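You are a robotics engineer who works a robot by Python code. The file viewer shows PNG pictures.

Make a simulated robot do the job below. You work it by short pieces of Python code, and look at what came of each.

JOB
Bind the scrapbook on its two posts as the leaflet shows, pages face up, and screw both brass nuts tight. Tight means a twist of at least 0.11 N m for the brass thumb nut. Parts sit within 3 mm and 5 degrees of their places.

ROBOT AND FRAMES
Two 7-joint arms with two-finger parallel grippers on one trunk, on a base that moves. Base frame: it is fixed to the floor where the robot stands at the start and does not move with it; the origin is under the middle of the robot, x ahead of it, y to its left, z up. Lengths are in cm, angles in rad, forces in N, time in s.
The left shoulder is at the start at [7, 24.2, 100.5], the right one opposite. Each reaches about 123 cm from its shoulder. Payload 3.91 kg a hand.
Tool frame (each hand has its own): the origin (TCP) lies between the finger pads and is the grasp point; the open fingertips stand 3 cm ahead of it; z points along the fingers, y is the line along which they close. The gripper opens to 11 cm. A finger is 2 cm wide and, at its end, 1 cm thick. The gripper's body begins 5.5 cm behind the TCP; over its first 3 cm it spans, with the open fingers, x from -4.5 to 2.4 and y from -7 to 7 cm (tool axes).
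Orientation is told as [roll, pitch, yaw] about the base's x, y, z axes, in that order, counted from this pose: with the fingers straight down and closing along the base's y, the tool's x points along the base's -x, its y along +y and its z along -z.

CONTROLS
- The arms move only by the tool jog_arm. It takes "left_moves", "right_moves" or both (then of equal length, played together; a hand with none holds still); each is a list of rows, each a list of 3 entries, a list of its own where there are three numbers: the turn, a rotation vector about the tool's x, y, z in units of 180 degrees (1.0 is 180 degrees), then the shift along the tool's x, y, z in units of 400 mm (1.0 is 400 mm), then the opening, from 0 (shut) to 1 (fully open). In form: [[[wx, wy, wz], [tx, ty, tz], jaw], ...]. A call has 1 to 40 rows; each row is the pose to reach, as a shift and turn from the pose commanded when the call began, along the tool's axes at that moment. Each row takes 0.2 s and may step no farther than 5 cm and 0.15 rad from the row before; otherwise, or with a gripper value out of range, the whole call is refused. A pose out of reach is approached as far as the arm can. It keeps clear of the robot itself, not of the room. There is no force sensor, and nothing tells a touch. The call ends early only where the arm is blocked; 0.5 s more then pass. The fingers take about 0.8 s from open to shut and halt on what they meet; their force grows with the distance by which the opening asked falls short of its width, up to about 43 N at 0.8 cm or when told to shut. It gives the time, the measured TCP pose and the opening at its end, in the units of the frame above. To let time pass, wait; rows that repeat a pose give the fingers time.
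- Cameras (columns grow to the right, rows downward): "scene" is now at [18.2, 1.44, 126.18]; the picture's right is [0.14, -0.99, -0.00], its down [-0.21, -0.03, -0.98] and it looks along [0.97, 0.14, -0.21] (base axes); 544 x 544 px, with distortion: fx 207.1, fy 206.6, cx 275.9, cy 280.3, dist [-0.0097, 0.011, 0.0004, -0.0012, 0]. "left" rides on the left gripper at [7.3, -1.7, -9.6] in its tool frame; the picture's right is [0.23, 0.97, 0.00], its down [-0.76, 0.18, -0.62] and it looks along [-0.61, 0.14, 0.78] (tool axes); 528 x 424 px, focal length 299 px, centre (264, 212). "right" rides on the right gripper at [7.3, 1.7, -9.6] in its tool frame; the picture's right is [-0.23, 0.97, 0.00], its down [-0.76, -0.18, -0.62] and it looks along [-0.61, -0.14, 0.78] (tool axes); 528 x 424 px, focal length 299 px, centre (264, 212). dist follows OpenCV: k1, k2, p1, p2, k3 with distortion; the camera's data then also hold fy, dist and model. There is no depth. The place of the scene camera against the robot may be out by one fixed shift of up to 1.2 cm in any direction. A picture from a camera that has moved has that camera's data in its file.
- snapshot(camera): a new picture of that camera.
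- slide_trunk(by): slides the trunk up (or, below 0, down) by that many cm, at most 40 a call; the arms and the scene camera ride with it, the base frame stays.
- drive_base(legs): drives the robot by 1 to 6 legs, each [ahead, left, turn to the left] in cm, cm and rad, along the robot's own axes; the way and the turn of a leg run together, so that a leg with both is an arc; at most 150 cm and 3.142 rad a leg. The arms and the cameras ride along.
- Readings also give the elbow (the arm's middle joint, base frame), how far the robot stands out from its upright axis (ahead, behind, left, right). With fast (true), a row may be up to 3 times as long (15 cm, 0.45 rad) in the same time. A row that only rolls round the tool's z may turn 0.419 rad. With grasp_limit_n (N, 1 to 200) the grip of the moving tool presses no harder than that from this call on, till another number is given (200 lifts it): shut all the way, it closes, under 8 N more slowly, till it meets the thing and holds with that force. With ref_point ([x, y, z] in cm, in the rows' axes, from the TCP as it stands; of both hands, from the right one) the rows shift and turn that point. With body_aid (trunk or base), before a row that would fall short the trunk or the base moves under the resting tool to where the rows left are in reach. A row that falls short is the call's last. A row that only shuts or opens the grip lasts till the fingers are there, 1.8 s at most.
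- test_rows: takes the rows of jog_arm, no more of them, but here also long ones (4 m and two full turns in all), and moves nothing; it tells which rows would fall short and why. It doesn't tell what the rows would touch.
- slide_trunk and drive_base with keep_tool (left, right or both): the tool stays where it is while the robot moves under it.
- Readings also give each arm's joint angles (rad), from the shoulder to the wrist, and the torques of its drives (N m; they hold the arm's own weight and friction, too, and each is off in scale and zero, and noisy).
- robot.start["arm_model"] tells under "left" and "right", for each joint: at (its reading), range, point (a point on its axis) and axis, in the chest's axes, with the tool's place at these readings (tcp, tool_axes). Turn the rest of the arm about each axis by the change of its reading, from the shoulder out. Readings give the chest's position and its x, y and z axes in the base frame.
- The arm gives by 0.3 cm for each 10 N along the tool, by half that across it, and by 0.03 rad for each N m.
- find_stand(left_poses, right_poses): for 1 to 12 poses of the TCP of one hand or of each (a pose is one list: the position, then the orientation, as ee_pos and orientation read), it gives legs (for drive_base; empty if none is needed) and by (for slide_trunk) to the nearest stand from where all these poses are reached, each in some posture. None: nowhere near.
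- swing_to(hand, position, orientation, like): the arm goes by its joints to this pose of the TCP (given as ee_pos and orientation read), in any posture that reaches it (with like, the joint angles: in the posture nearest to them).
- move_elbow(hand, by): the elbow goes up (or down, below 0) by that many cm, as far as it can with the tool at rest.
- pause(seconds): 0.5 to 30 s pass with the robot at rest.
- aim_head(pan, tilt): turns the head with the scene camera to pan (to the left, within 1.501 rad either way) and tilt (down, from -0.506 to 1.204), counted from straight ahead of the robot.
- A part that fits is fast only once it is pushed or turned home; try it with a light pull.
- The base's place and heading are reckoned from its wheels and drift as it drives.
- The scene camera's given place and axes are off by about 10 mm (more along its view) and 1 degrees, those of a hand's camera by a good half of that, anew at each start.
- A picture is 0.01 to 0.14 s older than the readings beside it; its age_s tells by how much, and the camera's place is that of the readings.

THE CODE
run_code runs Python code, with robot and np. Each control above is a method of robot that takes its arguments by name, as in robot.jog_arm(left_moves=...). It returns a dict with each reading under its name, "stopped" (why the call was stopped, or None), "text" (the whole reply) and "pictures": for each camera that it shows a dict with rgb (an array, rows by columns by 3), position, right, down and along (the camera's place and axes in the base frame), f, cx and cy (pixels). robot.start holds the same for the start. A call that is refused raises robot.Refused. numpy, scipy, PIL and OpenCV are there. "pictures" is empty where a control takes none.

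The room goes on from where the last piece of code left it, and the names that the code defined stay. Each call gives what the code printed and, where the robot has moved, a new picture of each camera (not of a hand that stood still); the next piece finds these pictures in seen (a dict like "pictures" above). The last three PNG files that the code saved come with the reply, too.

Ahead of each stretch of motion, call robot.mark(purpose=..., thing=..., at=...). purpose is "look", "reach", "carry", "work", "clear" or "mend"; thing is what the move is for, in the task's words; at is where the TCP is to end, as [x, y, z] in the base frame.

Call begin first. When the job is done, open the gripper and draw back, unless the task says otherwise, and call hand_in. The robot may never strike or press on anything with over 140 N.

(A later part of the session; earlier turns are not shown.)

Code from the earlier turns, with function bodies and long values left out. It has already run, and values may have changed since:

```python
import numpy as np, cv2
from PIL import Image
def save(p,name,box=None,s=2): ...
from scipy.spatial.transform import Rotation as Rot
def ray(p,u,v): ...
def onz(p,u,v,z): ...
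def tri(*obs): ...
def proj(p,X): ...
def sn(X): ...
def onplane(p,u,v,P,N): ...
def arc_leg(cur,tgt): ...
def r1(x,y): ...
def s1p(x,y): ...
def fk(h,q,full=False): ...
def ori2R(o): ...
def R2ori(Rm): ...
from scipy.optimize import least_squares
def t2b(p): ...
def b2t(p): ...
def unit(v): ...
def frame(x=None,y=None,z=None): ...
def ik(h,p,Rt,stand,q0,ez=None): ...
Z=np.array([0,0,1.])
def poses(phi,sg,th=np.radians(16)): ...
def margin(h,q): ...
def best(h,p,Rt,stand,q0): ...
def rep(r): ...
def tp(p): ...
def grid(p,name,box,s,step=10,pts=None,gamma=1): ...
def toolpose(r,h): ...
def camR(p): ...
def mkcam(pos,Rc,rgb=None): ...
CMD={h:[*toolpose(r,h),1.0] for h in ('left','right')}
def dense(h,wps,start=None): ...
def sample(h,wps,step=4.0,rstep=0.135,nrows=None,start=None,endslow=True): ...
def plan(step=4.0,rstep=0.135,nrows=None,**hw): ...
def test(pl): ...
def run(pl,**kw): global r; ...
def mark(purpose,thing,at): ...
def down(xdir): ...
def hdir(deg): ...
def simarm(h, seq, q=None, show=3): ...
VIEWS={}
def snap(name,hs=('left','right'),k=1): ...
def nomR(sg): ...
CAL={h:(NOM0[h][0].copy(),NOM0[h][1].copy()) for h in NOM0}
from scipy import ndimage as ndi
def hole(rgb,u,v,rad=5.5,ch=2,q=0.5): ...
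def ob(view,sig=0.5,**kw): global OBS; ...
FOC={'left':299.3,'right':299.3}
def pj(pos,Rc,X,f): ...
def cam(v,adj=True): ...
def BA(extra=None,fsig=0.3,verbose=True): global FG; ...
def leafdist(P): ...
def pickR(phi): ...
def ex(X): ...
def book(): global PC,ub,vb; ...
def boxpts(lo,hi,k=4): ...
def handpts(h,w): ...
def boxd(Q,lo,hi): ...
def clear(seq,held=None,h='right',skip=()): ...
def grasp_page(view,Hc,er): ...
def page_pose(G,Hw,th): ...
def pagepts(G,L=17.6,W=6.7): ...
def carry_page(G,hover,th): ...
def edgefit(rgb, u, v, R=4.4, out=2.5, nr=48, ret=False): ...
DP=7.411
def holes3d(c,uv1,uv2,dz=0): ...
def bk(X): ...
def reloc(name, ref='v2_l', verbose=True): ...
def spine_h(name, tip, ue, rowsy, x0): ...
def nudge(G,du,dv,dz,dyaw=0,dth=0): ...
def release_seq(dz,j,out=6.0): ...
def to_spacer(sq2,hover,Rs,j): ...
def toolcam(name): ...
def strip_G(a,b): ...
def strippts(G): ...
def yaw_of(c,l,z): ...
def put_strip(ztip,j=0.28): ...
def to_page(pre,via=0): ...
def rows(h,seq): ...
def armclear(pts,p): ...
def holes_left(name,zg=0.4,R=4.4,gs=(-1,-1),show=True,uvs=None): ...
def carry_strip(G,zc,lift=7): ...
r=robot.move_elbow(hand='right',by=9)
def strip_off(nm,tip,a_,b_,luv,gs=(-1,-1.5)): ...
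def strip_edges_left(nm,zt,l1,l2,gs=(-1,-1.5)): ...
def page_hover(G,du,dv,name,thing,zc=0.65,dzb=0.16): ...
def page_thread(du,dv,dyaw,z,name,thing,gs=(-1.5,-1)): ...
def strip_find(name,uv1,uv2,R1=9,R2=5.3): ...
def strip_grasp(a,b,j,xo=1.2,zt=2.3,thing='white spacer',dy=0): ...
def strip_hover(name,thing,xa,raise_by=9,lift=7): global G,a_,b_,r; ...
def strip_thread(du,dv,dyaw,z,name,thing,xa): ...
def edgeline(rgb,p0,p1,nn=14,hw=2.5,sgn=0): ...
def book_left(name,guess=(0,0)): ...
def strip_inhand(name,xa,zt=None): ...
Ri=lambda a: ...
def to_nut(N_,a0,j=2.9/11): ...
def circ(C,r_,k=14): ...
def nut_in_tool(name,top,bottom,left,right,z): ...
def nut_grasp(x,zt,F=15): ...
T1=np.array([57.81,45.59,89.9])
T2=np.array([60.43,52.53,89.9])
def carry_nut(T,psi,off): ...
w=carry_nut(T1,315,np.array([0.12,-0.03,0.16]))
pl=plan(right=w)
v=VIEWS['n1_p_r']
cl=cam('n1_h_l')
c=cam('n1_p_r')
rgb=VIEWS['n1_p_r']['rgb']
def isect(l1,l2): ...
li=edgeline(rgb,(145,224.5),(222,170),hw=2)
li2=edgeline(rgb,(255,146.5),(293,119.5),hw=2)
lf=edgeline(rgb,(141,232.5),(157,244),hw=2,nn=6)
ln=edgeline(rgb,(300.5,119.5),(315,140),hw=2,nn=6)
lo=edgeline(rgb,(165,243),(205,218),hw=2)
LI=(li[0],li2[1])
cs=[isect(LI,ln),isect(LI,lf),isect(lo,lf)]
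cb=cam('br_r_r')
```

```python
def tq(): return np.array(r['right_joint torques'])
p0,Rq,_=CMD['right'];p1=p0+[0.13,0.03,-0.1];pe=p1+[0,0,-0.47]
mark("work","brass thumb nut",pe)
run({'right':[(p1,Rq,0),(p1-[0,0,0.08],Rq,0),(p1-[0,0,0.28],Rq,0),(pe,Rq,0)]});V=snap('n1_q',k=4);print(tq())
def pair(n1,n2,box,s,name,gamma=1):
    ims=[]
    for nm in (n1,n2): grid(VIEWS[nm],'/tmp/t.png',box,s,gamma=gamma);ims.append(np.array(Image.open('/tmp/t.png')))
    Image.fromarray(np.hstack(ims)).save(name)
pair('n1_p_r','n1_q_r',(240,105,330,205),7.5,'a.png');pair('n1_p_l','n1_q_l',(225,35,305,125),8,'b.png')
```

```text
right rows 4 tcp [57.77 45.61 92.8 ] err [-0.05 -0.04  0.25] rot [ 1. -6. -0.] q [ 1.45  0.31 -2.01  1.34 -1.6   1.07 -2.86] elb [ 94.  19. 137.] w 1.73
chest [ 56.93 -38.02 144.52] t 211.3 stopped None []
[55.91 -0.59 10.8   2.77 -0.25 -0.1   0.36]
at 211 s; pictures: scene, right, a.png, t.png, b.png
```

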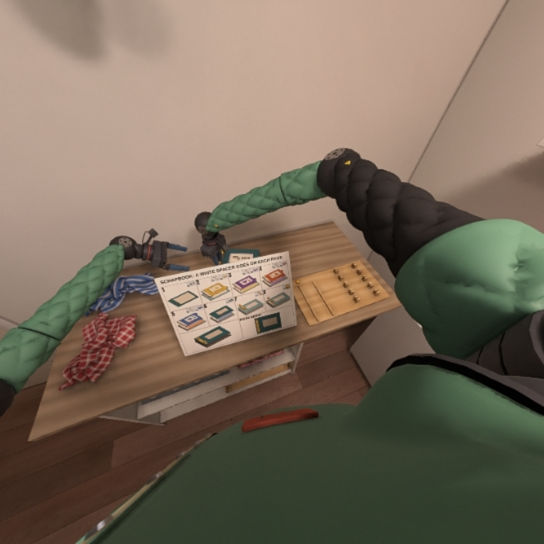

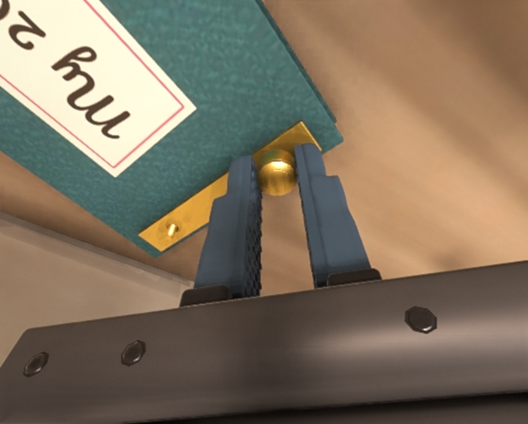

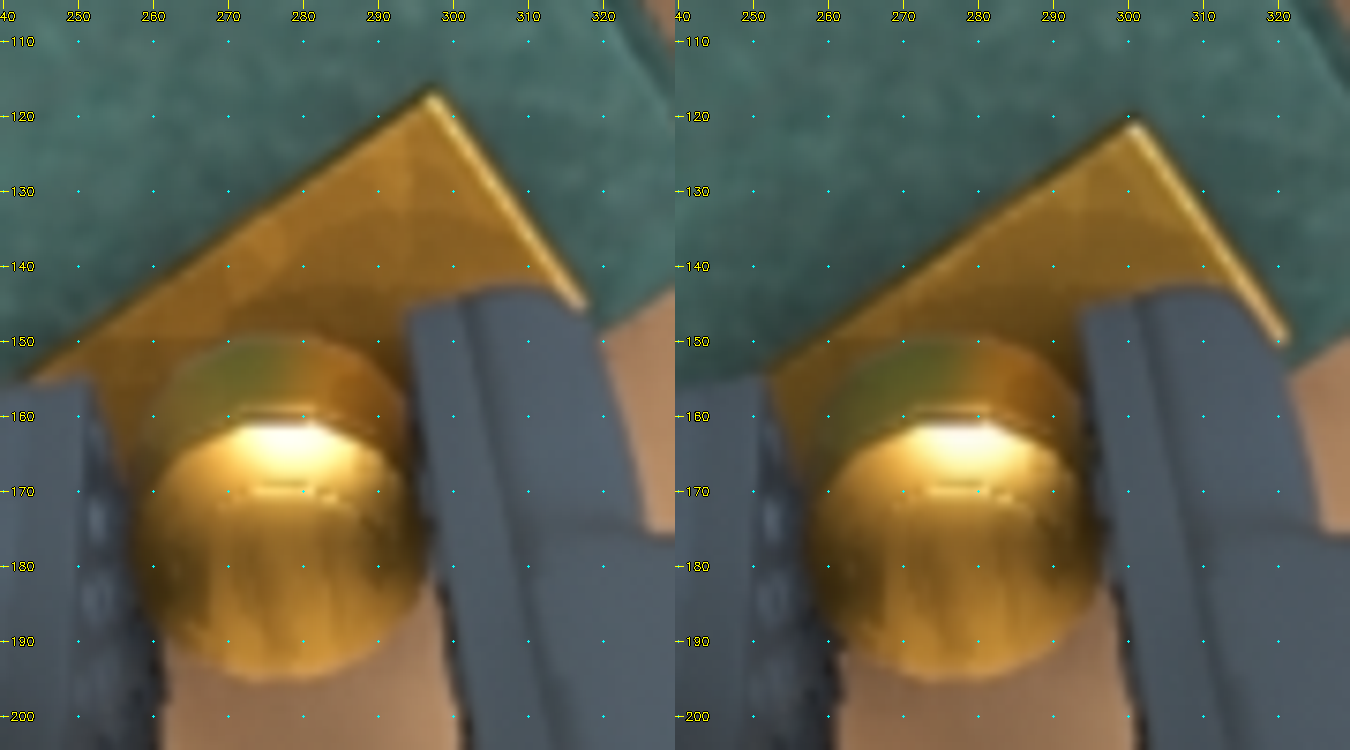

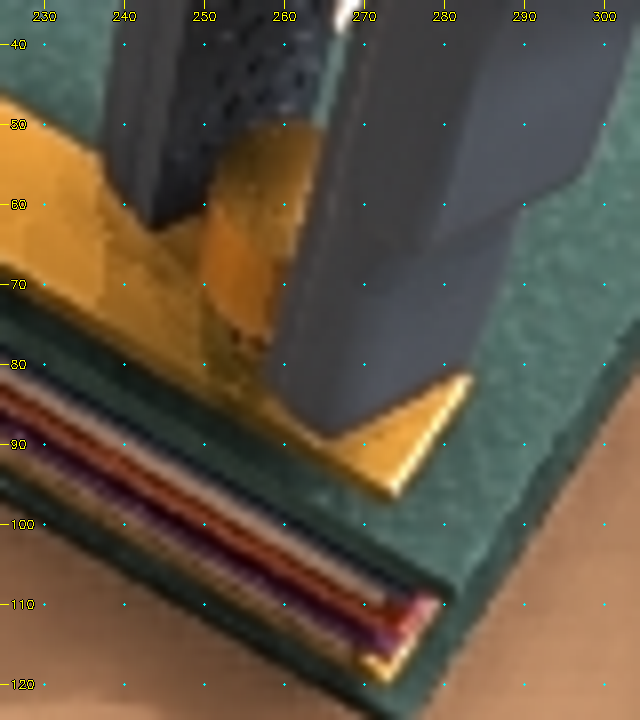

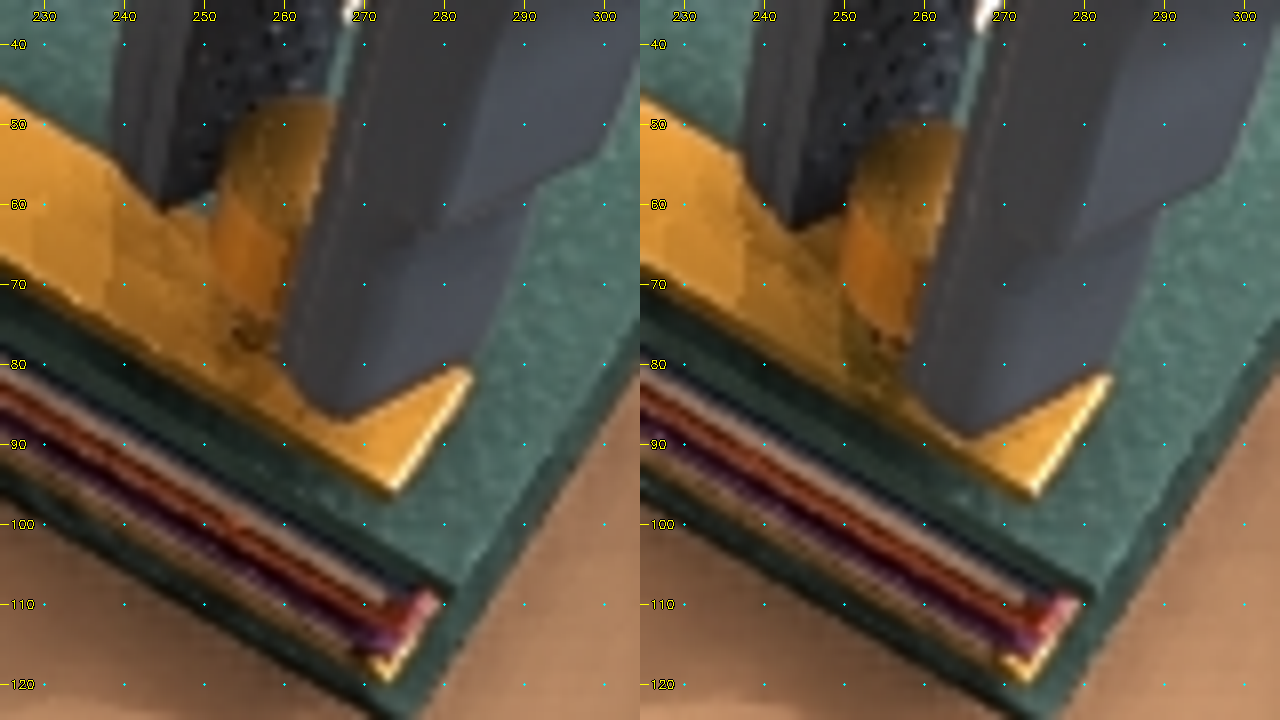

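```python
ZC=88.85
def hp(rgb):
    g=np.log(rgb.astype(np.float32).mean(2)+8);return cv2.GaussianBlur(g,(0,0),0.9)-cv2.GaussianBlur(g,(0,0),5)
def relpose(ref,cur,poly,refpose=None,init=None):
    # pose of the hand in `cur`, taking the cover as it lay in `ref` as fixed
    v0=VIEWS[ref];p0,Rq0=refpose or (v0['p'],v0['R']);t,Rc=CAL['right'];f_=FOC['right']
    m=np.zeros((424,528),np.uint8);cv2.fillPoly(m,[np.array(poly,np.int32)],1);ys,xs=np.nonzero(m);ys,xs=ys[::2],xs[::2]
    d=np.stack([(xs-263.5)/f_,(ys-211.5)/f_,np.ones(len(xs))],1)@(Rq0@Rc).T;o=p0+Rq0@t;X=o+d*((ZC-o[2])/d[:,2])[:,None]
    A=hp(v0['rgb']);B=hp(VIEWS[cur]['rgb']);p1,Rq1=init or (VIEWS[cur]['p'],VIEWS[cur]['R']);x=np.zeros(6)
    for sg in (3,1.5,0):
        a=(cv2.GaussianBlur(A,(0,0),sg) if sg else A)[ys,xs];b=cv2.GaussianBlur(B,(0,0),sg) if sg else B
        def f(x):
            Rq=Rot.from_rotvec(x[3:]/10).as_matrix()@Rq1;uv=pj(p1+x[:3]+Rq@t,Rq@Rc,X,f_)
            ok=np.clip(np.minimum(uv[:,0]-4,uv[:,1]-4)/4,0,1)
            return np.r_[ok*(ndi.map_coordinates(b,[uv[:,1],uv[:,0]],order=1,mode='nearest')-a)/0.05,x[3:5]/0.01]
        s=least_squares(f,x,loss='soft_l1',diff_step=None,x_scale=0.1,max_nfev=40);x=s.x
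    Rq=Rot.from_rotvec(x[3:]/10).as_matrix()@Rq1
    return p1+x[:3],Rq,x[3:]/10,np.sqrt(np.mean(s.fun**2))
POLY=[(8,8),(245,8),(292,105),(225,145),(130,222),(12,140)]
def nutz(cur,ref='n1_p_r'):
    p,Rq,dr,e_=relpose(ref,cur,POLY);v0=VIEWS[ref]
    print(cur,'tip-point moved',(p+Rq@[0,0,3.03])-(v0['p']+v0['R']@[0,0,3.03]),'cmd moved',VIEWS[cur]['cmd'][0]-v0['cmd'][0],'rot corr',(1000*dr).round(1),'res',round(e_,2))
nutz('n1_q_r')
```

```text
n1_q_r tip-point moved [ 0.12  0.05 -0.38] cmd moved [ 0.13  0.03 -0.57] rot corr [ 0.7 -0.4 -0. ] res 0.14
at 211 s; pictures: none, as the robot has not moved
```

```python
print([k for k in VIEWS][-12:])
snap('n1_0',k=2)
from PIL import Image
a=np.hstack([VIEWS['n1_0_l']['rgb'],VIEWS['n1_0_r']['rgb']])
Image.fromarray(a).resize((a.shape[1]*3//2,a.shape[0]*3//2),Image.LANCZOS).save('a.png')
sc=robot.snapshot(camera='scene')['pictures']['scene']['rgb'];Image.fromarray(sc).resize((1088,1088),Image.LANCZOS).save('b.png')
```

```text
['br_p_r', 'br_q_l', 'br_q_r', 'br_r_l', 'br_r_r', 'n1_h_l', 'n1_h_r', 'n1_g_r', 'n1_p_l', 'n1_p_r', 'n1_q_l', 'n1_q_r']
at 211 s; pictures: a.png, b.png
```

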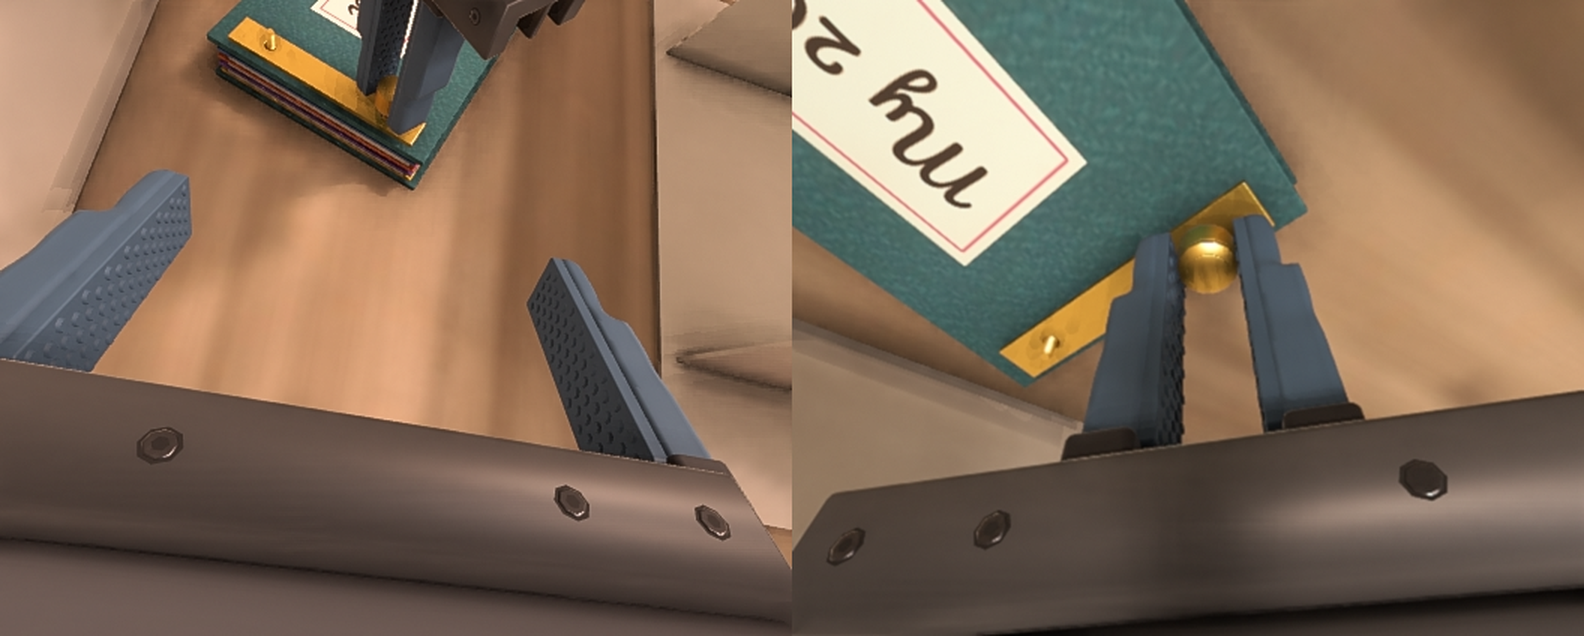

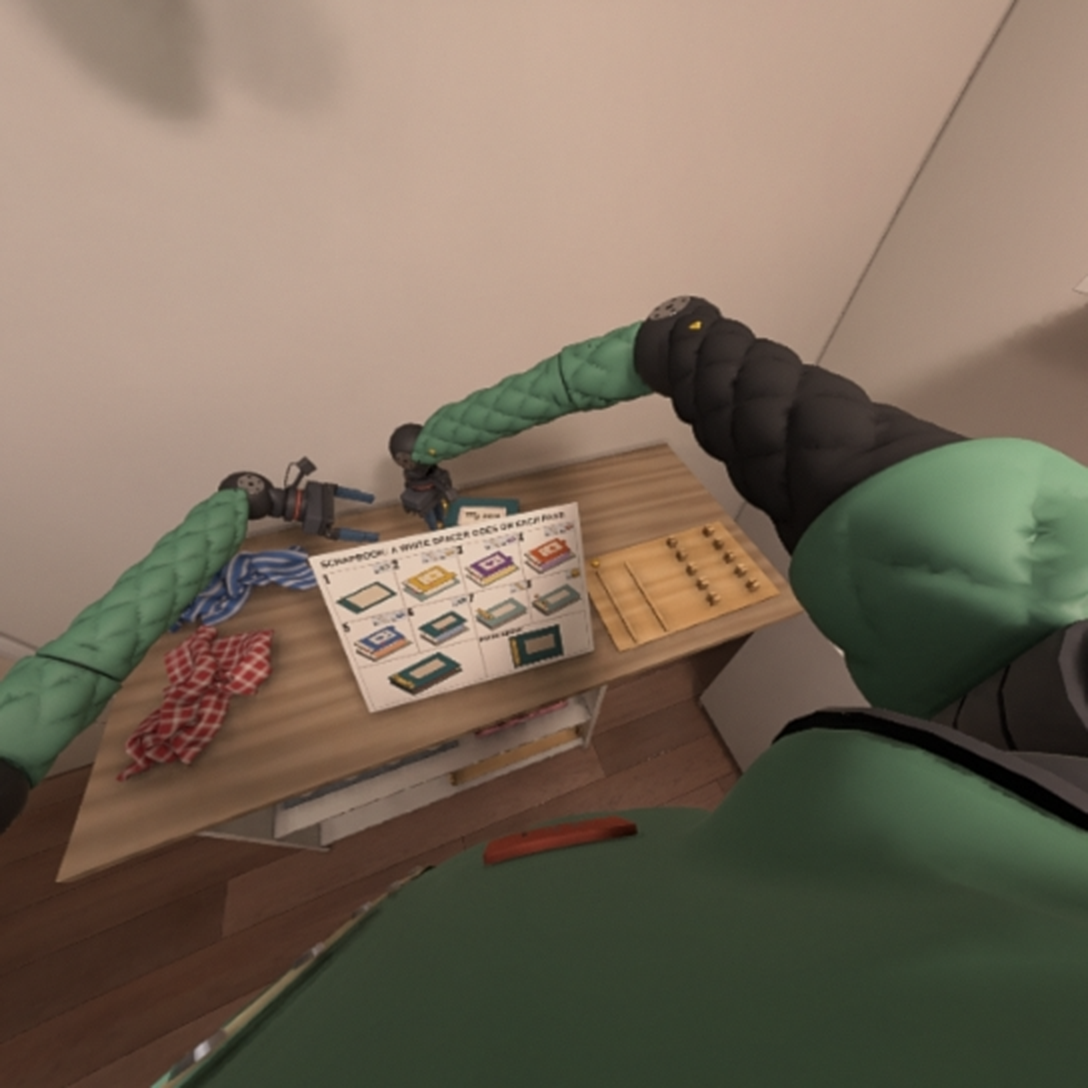

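```python
def roll(a0,a1,jaw=0,step=23.5,p=None,first=0.6,last=0.6):
    p=CMD['right'][0] if p is None else p
    k=1
    def prof(k):
        w=np.ones(k)
        if k>=3: w[0]=first;w[-1]=last
        return w
    while prof(k).sum()*step<abs(a1-a0)-1e-6: k+=1
    w=prof(k);a=a0+(a1-a0)*np.cumsum(w)/w.sum()
    return [(p.copy(),down(hdir(x)),jaw) for x in a]
mark("work","brass thumb nut",CMD['right'][0])
run({'right':roll(315,195,step=17)})
print(tq())
snap('n1_a',k=2)
pair('n1_0_l','n1_a_l',(130,0,330,140),4,'a.png')
pair('n1_0_r','n1_a_r',(200,100,360,240),5,'b.png')
```

```text
right rows 8 tcp [57.78 45.43 92.64] err [-0.04 -0.22  0.09] rot [-2. -7.  0.] q [ 1.44  0.31 -2.    1.33 -1.6   1.08 -0.77] elb [ 94.  19. 136.] w 1.73
chest [ 56.75 -37.92 144.68] t 213.3 stopped None []
[58.55 -1.43 14.26  1.32 -0.23  0.    0.18]
at 213 s; pictures: scene, right, a.png, t.png, b.png
```

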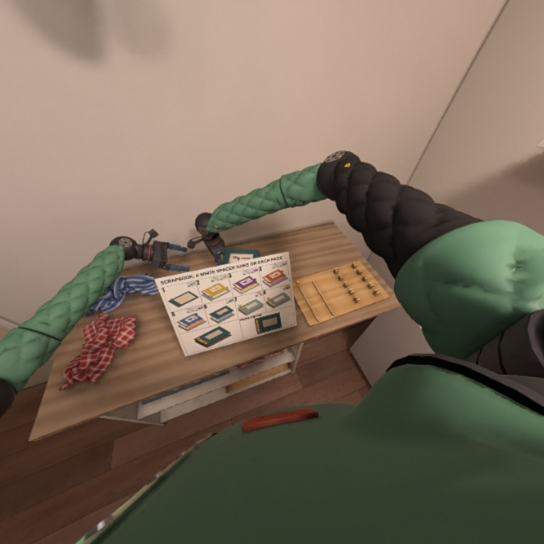

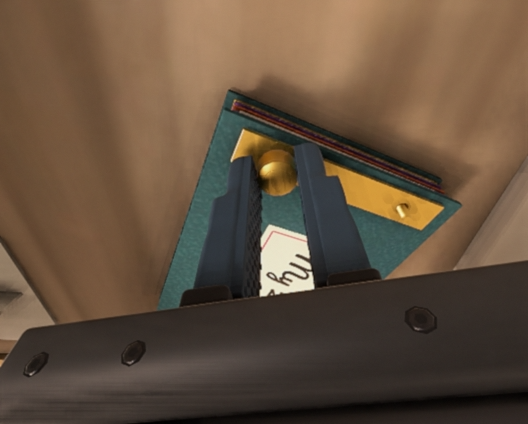

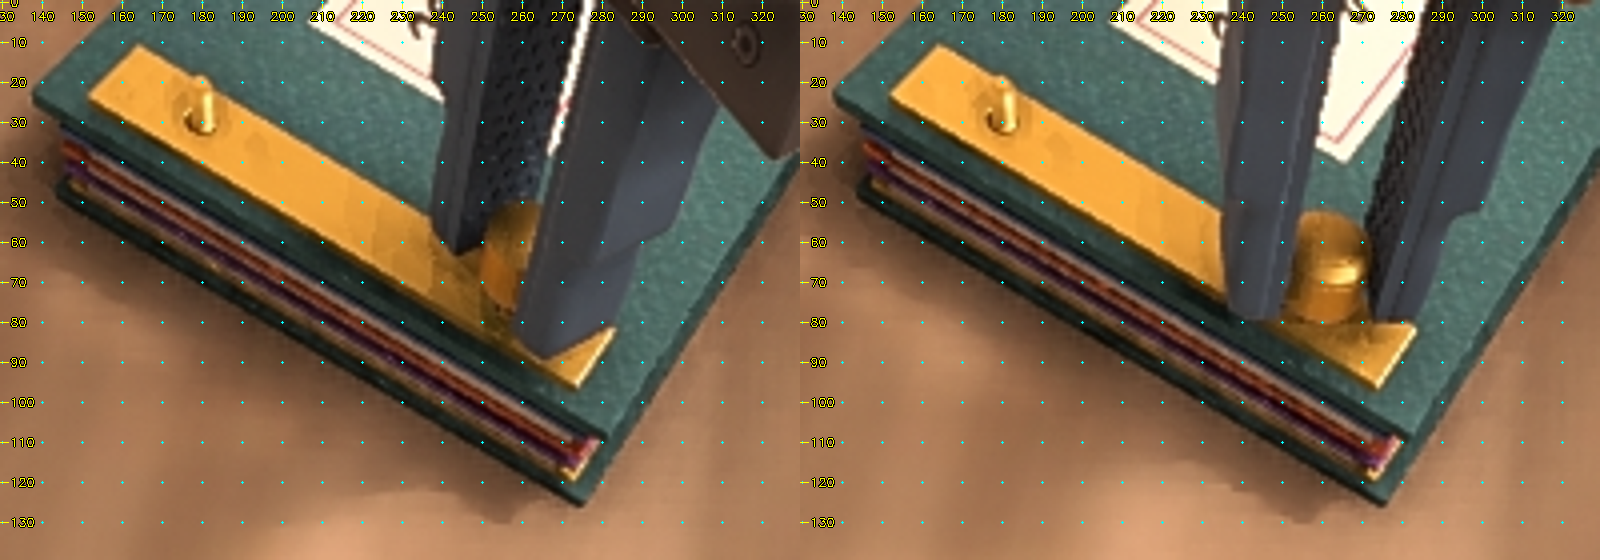

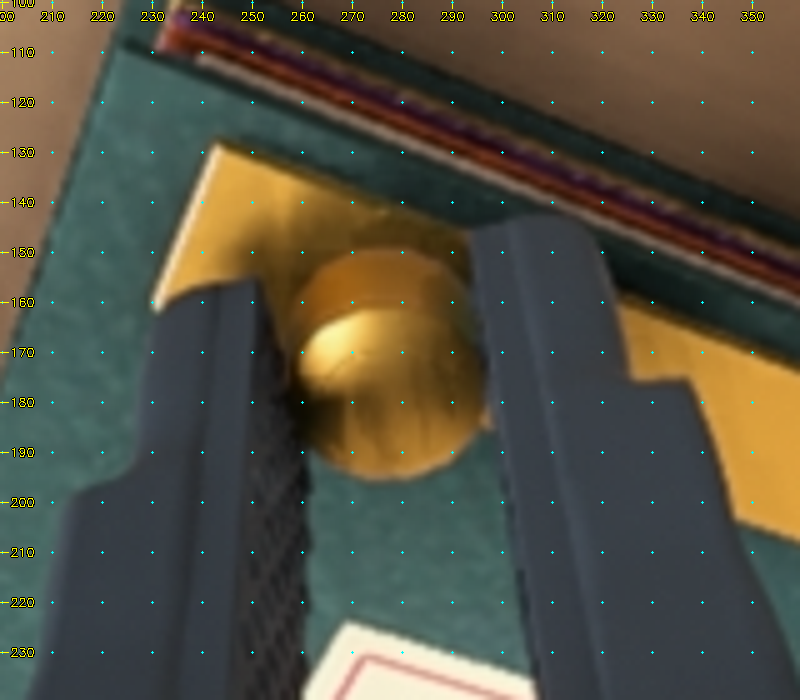

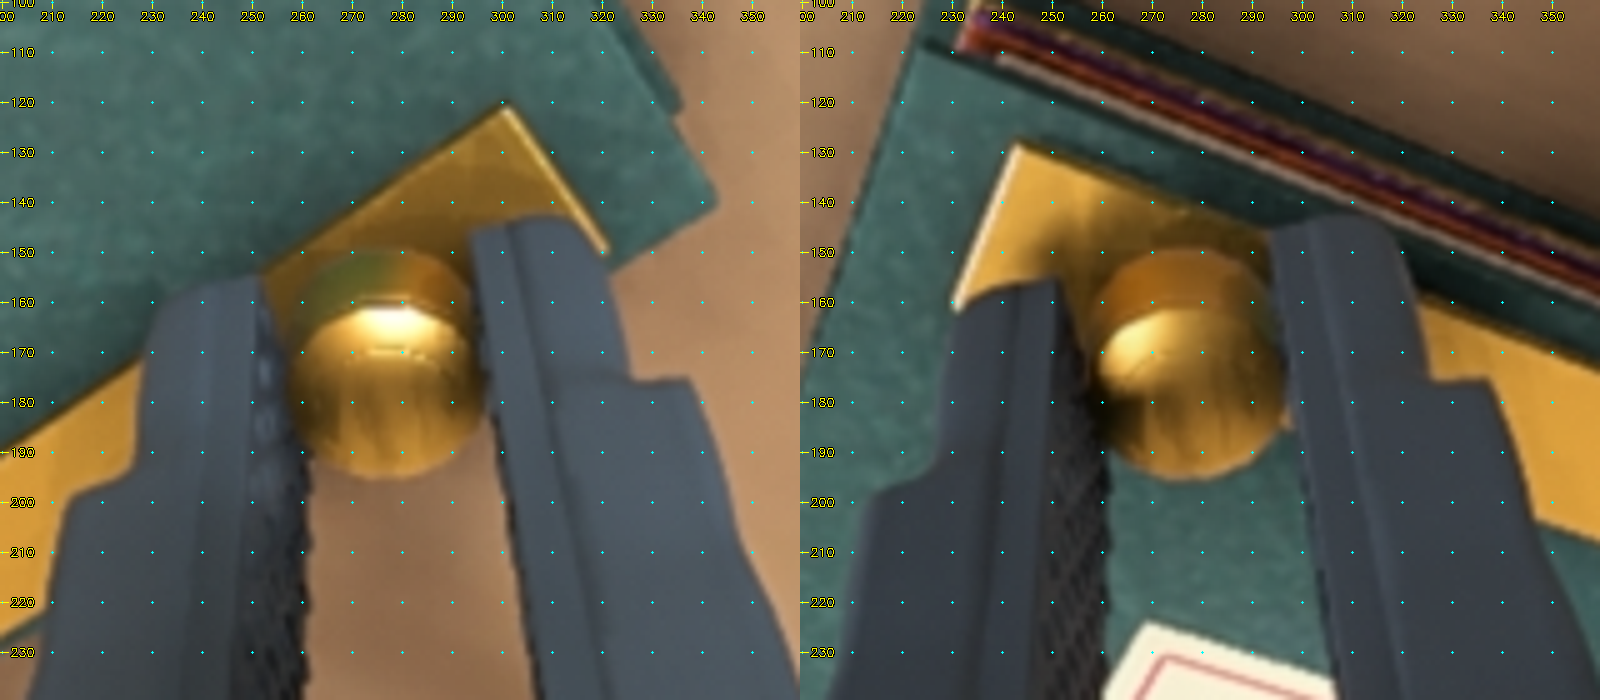

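```python
cL=cam('n1_a_l')
print('tips',proj(cL,T1),proj(cL,T2), 'cam',cL['position'])
th=np.linspace(0,2*np.pi,24,endpoint=False)
def ring(c,rad): return np.array([proj(cL,np.array(c)+rad*np.array([np.cos(a),np.sin(a),0])) for a in th]).reshape(-1,2)
d0=np.array([259.8,70.3])-np.ravel(proj(cL,T1));print(d0)
for zb in (89.9,89.7,89.5,89.15):
    P=ring([T1[0],T1[1],zb],0.9)+d0;Q=ring([T1[0],T1[1],zb+1],0.9)+d0
    print(zb,'bottom v',P[:,1].max().round(1),'top rim front',Q[:,1].max().round(1),'back',Q[:,1].min().round(1),'u',Q[:,0].min().round(1),Q[:,0].max().round(1))
grid(VIEWS['n1_a_l'],'a.png',(225,35,295,105),12,step=5)
grid(VIEWS['n1_h_l'],'b.png',(225,35,295,105),12,step=5)
```

```text
tips [[261.94  67.68]] [[181.81  19.89]] cam [ 39.13  46.8  108.93]
[-2.14  2.62]
89.9 bottom v 79.6 top rim front 70.2 back 51.3 u 250.9 273.5
89.7 bottom v 81.4 top rim front 72.1 back 53.3 u 250.4 272.9
89.5 bottom v 83.1 top rim front 74.0 back 55.4 u 250.0 272.3
89.15 bottom v 86.1 top rim front 77.3 back 58.8 u 249.3 271.3
at 213 s; pictures: a.png, b.png
```

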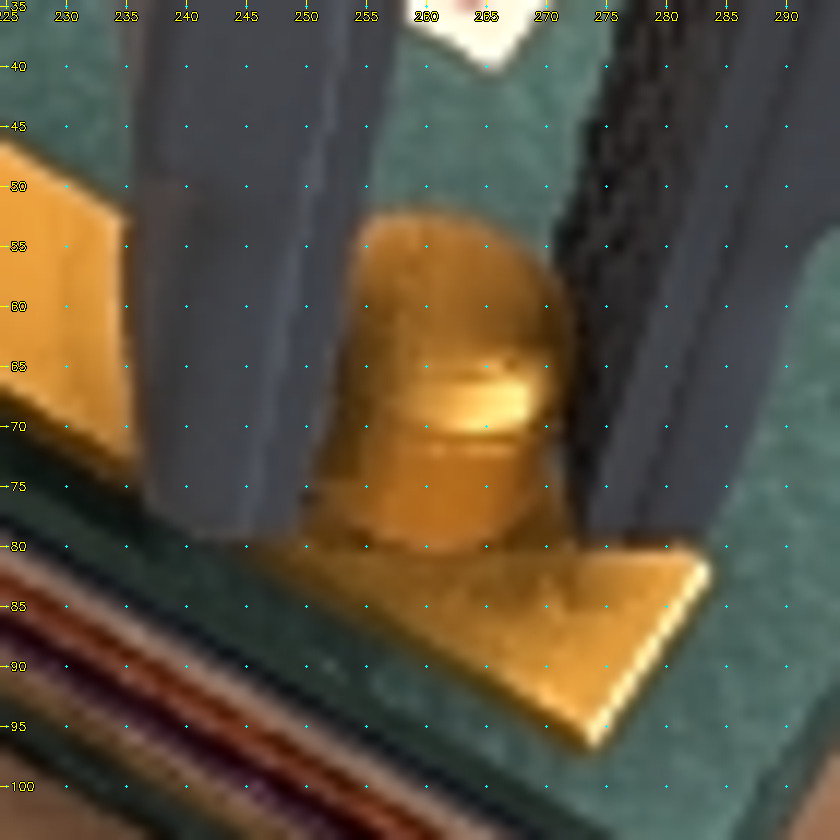

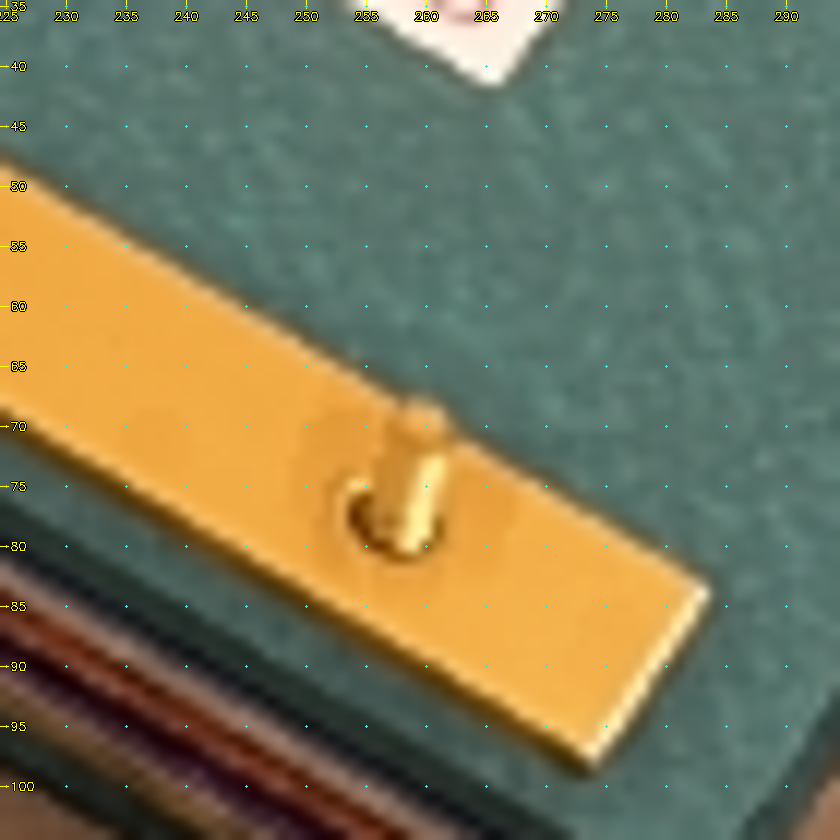

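```python
def stroke(a0,a1,feed,step=23.5,jaw=0):
    p=CMD['right'][0]-[0,0,feed]
    return [(p.copy(),down(hdir(a0-8)),jaw)]+roll(a0-8,a1,jaw,step,p,first=0.8)
sq=stroke(195,-15,0.10)
mark("work","brass thumb nut",sq[-1][0])
run({'right':sq})
print(tq())
snap('n1_b',k=2)
grid(VIEWS['n1_b_l'],'a.png',(130,0,330,140),5)
grid(VIEWS['n1_b_r'],'b.png',(200,100,360,240),5)
```

```text
right rows 11 tcp [57.76 45.66 92.49] err [-0.06  0.01  0.04] rot [ 2. -3. -3.] q [ 1.42  0.32 -1.97  1.33 -1.63  1.1   2.89] elb [ 95.  19. 135.] w 1.73
chest [ 56.7  -37.99 144.6 ] t 215.8 stopped None []
[59.37  0.16 14.44  2.93 -0.54 -0.02  0.16]
at 216 s; pictures: scene, right, a.png, b.png
```

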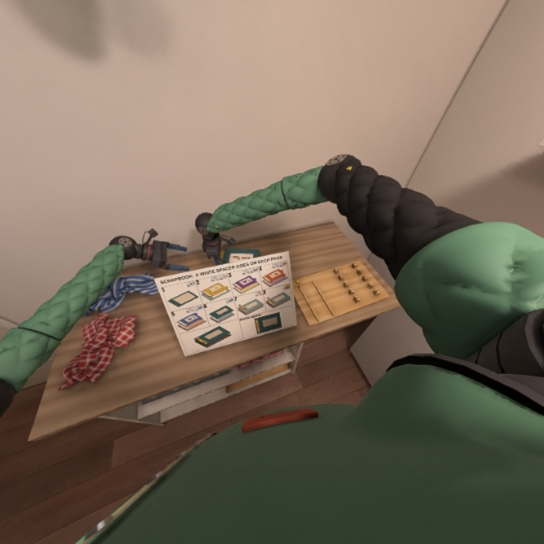

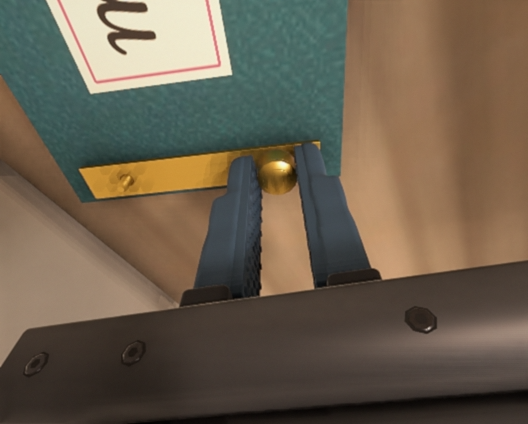

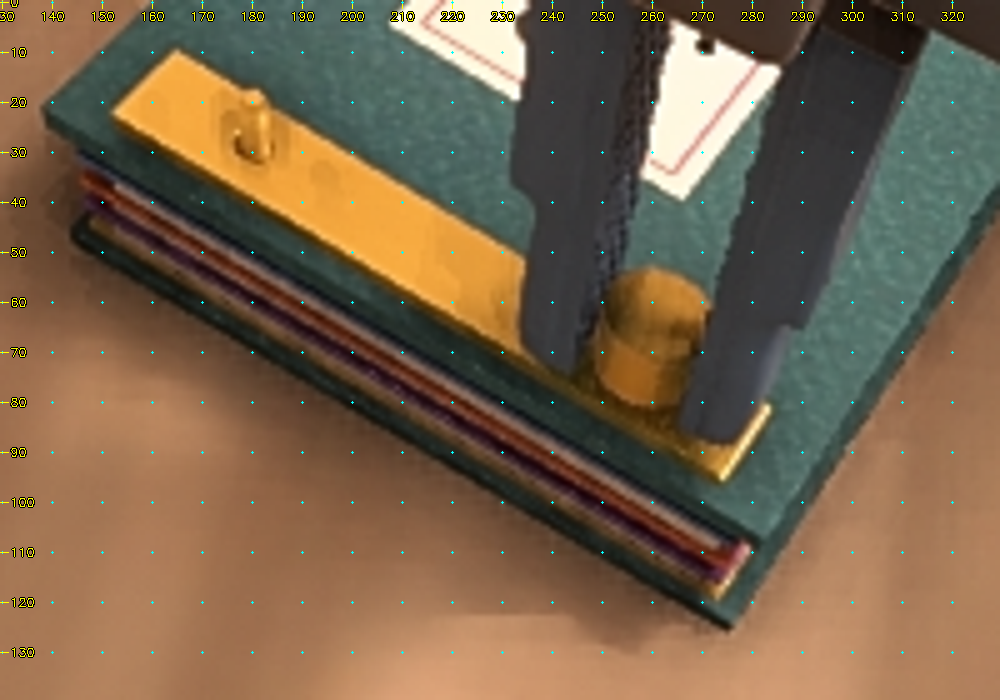

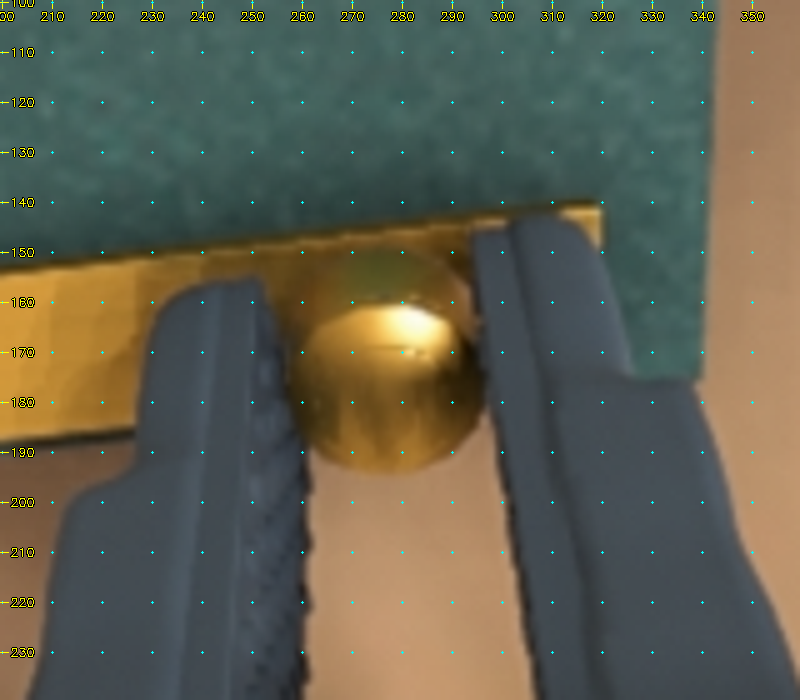

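```python
pair('n1_a_l','n1_b_l',(235,40,295,105),13,'a.png')
for nm in ('n1_0_r','n1_b_r'):
    try: nutz(nm)
    except Exception as e: print(e)
print(POLY,ZC)
pair('n1_a_r','n1_b_r',(250,140,305,200),14,'b.png')
```

```text
n1_0_r tip-point moved [ 0.12  0.05 -0.38] cmd moved [ 0.13  0.03 -0.57] rot corr [ 0.8 -0.3  0.1] res 0.14
n1_b_r tip-point moved [ 0.1   0.08 -0.83] cmd moved [ 0.13  0.03 -0.67] rot corr [ 0.7 -1.3  5.2] res 0.38
[(8, 8), (245, 8), (292, 105), (225, 145), (130, 222), (12, 140)] 88.85
at 216 s; pictures: a.png, t.png, b.png
```

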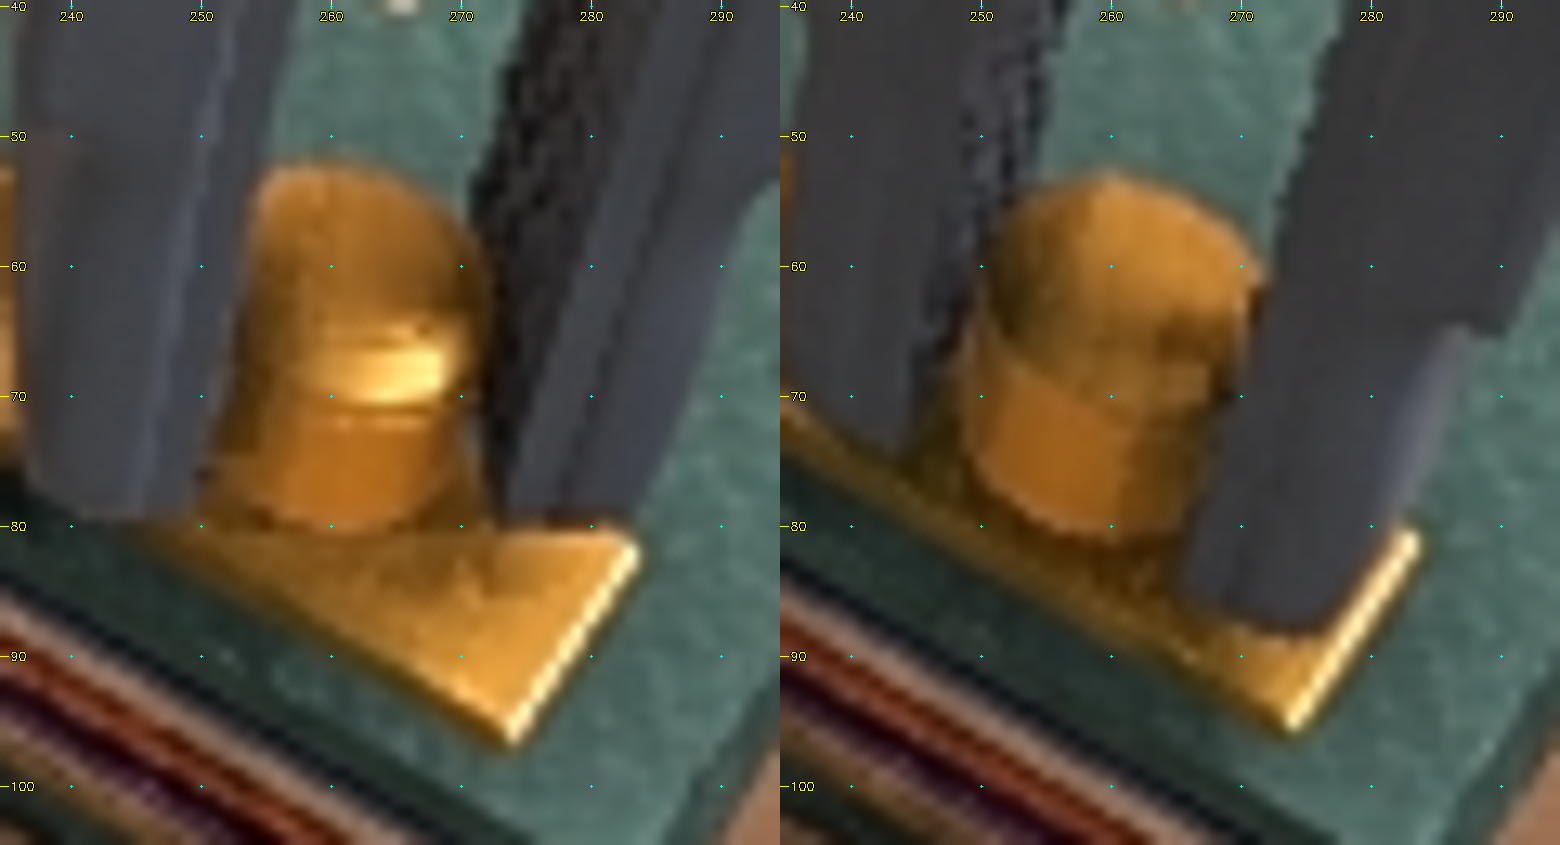

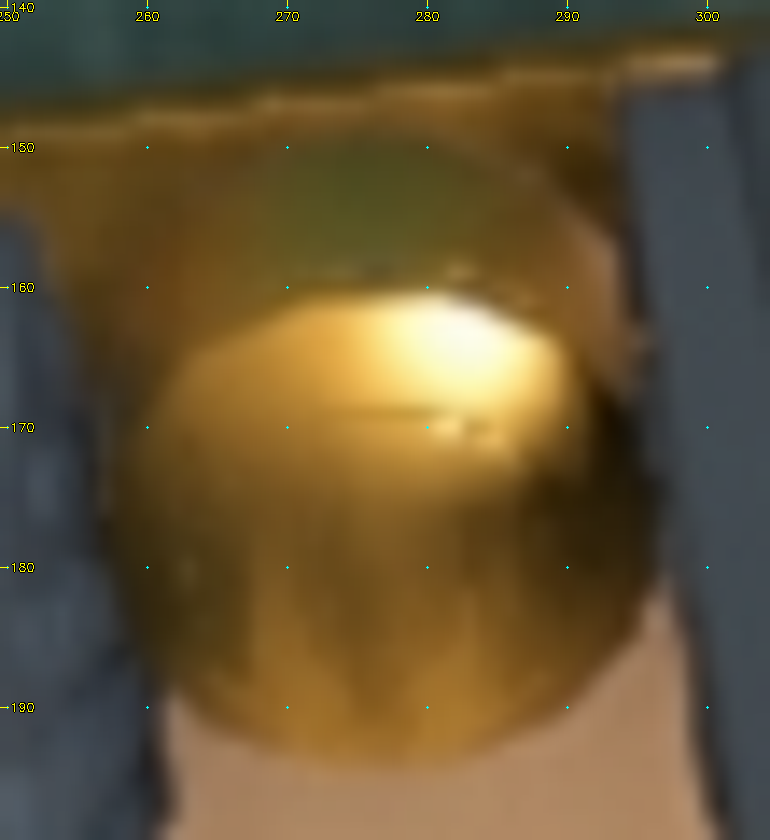

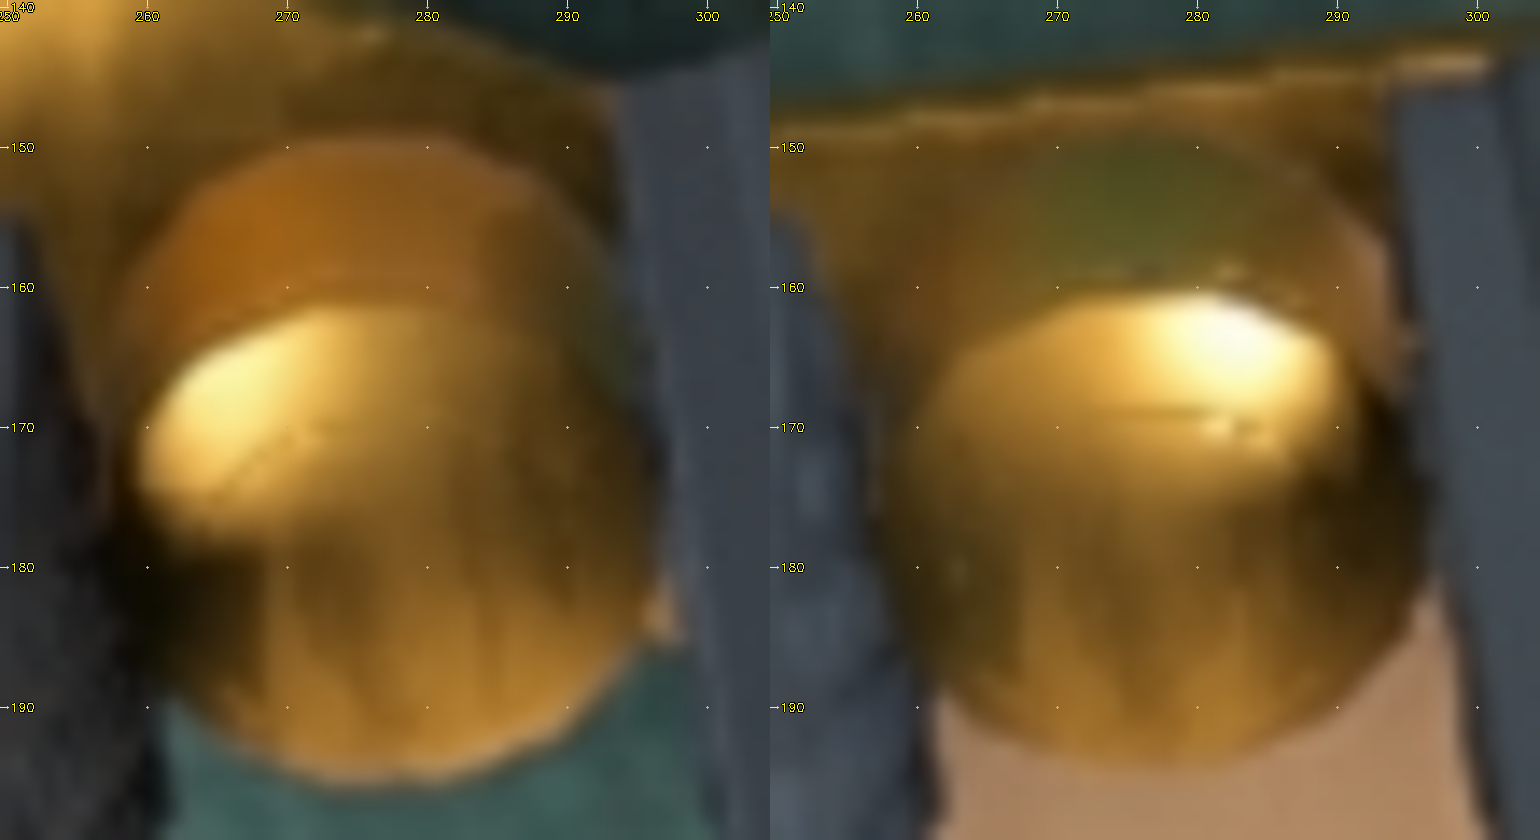

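```python
JO=2.8/11
p=CMD['right'][0]
sq=[(p.copy(),CMD['right'][1],JO)]+roll(-15,315,JO)
mark("reach","brass thumb nut",p)
run({'right':sq})
print(tq())
snap('n1_c',k=2)
nutz('n1_c_r')
pair('n1_b_l','n1_c_l',(235,40,295,105),13,'a.png')
pair('n1_0_r','n1_c_r',(250,140,305,200),14,'b.png')
```

```text
right rows 16 tcp [57.78 45.5  92.58] err [-0.04 -0.15  0.13] rot [ 1. -6.  2.] q [ 1.44  0.31 -2.01  1.33 -1.6   1.07 -2.86] elb [ 95.  20. 136.] w 2.86
chest [ 56.68 -38.04 144.65] t 219.6 stopped None []
[57.69 -0.78 12.9   3.68 -0.48 -0.06  0.3 ]
n1_c_r tip-point moved [ 0.06  0.09 -0.64] cmd moved [ 0.13  0.03 -0.67] rot corr [ 1.5  0.6 -0.7] res 0.15
at 220 s; pictures: scene, right, a.png, t.png, b.png
```

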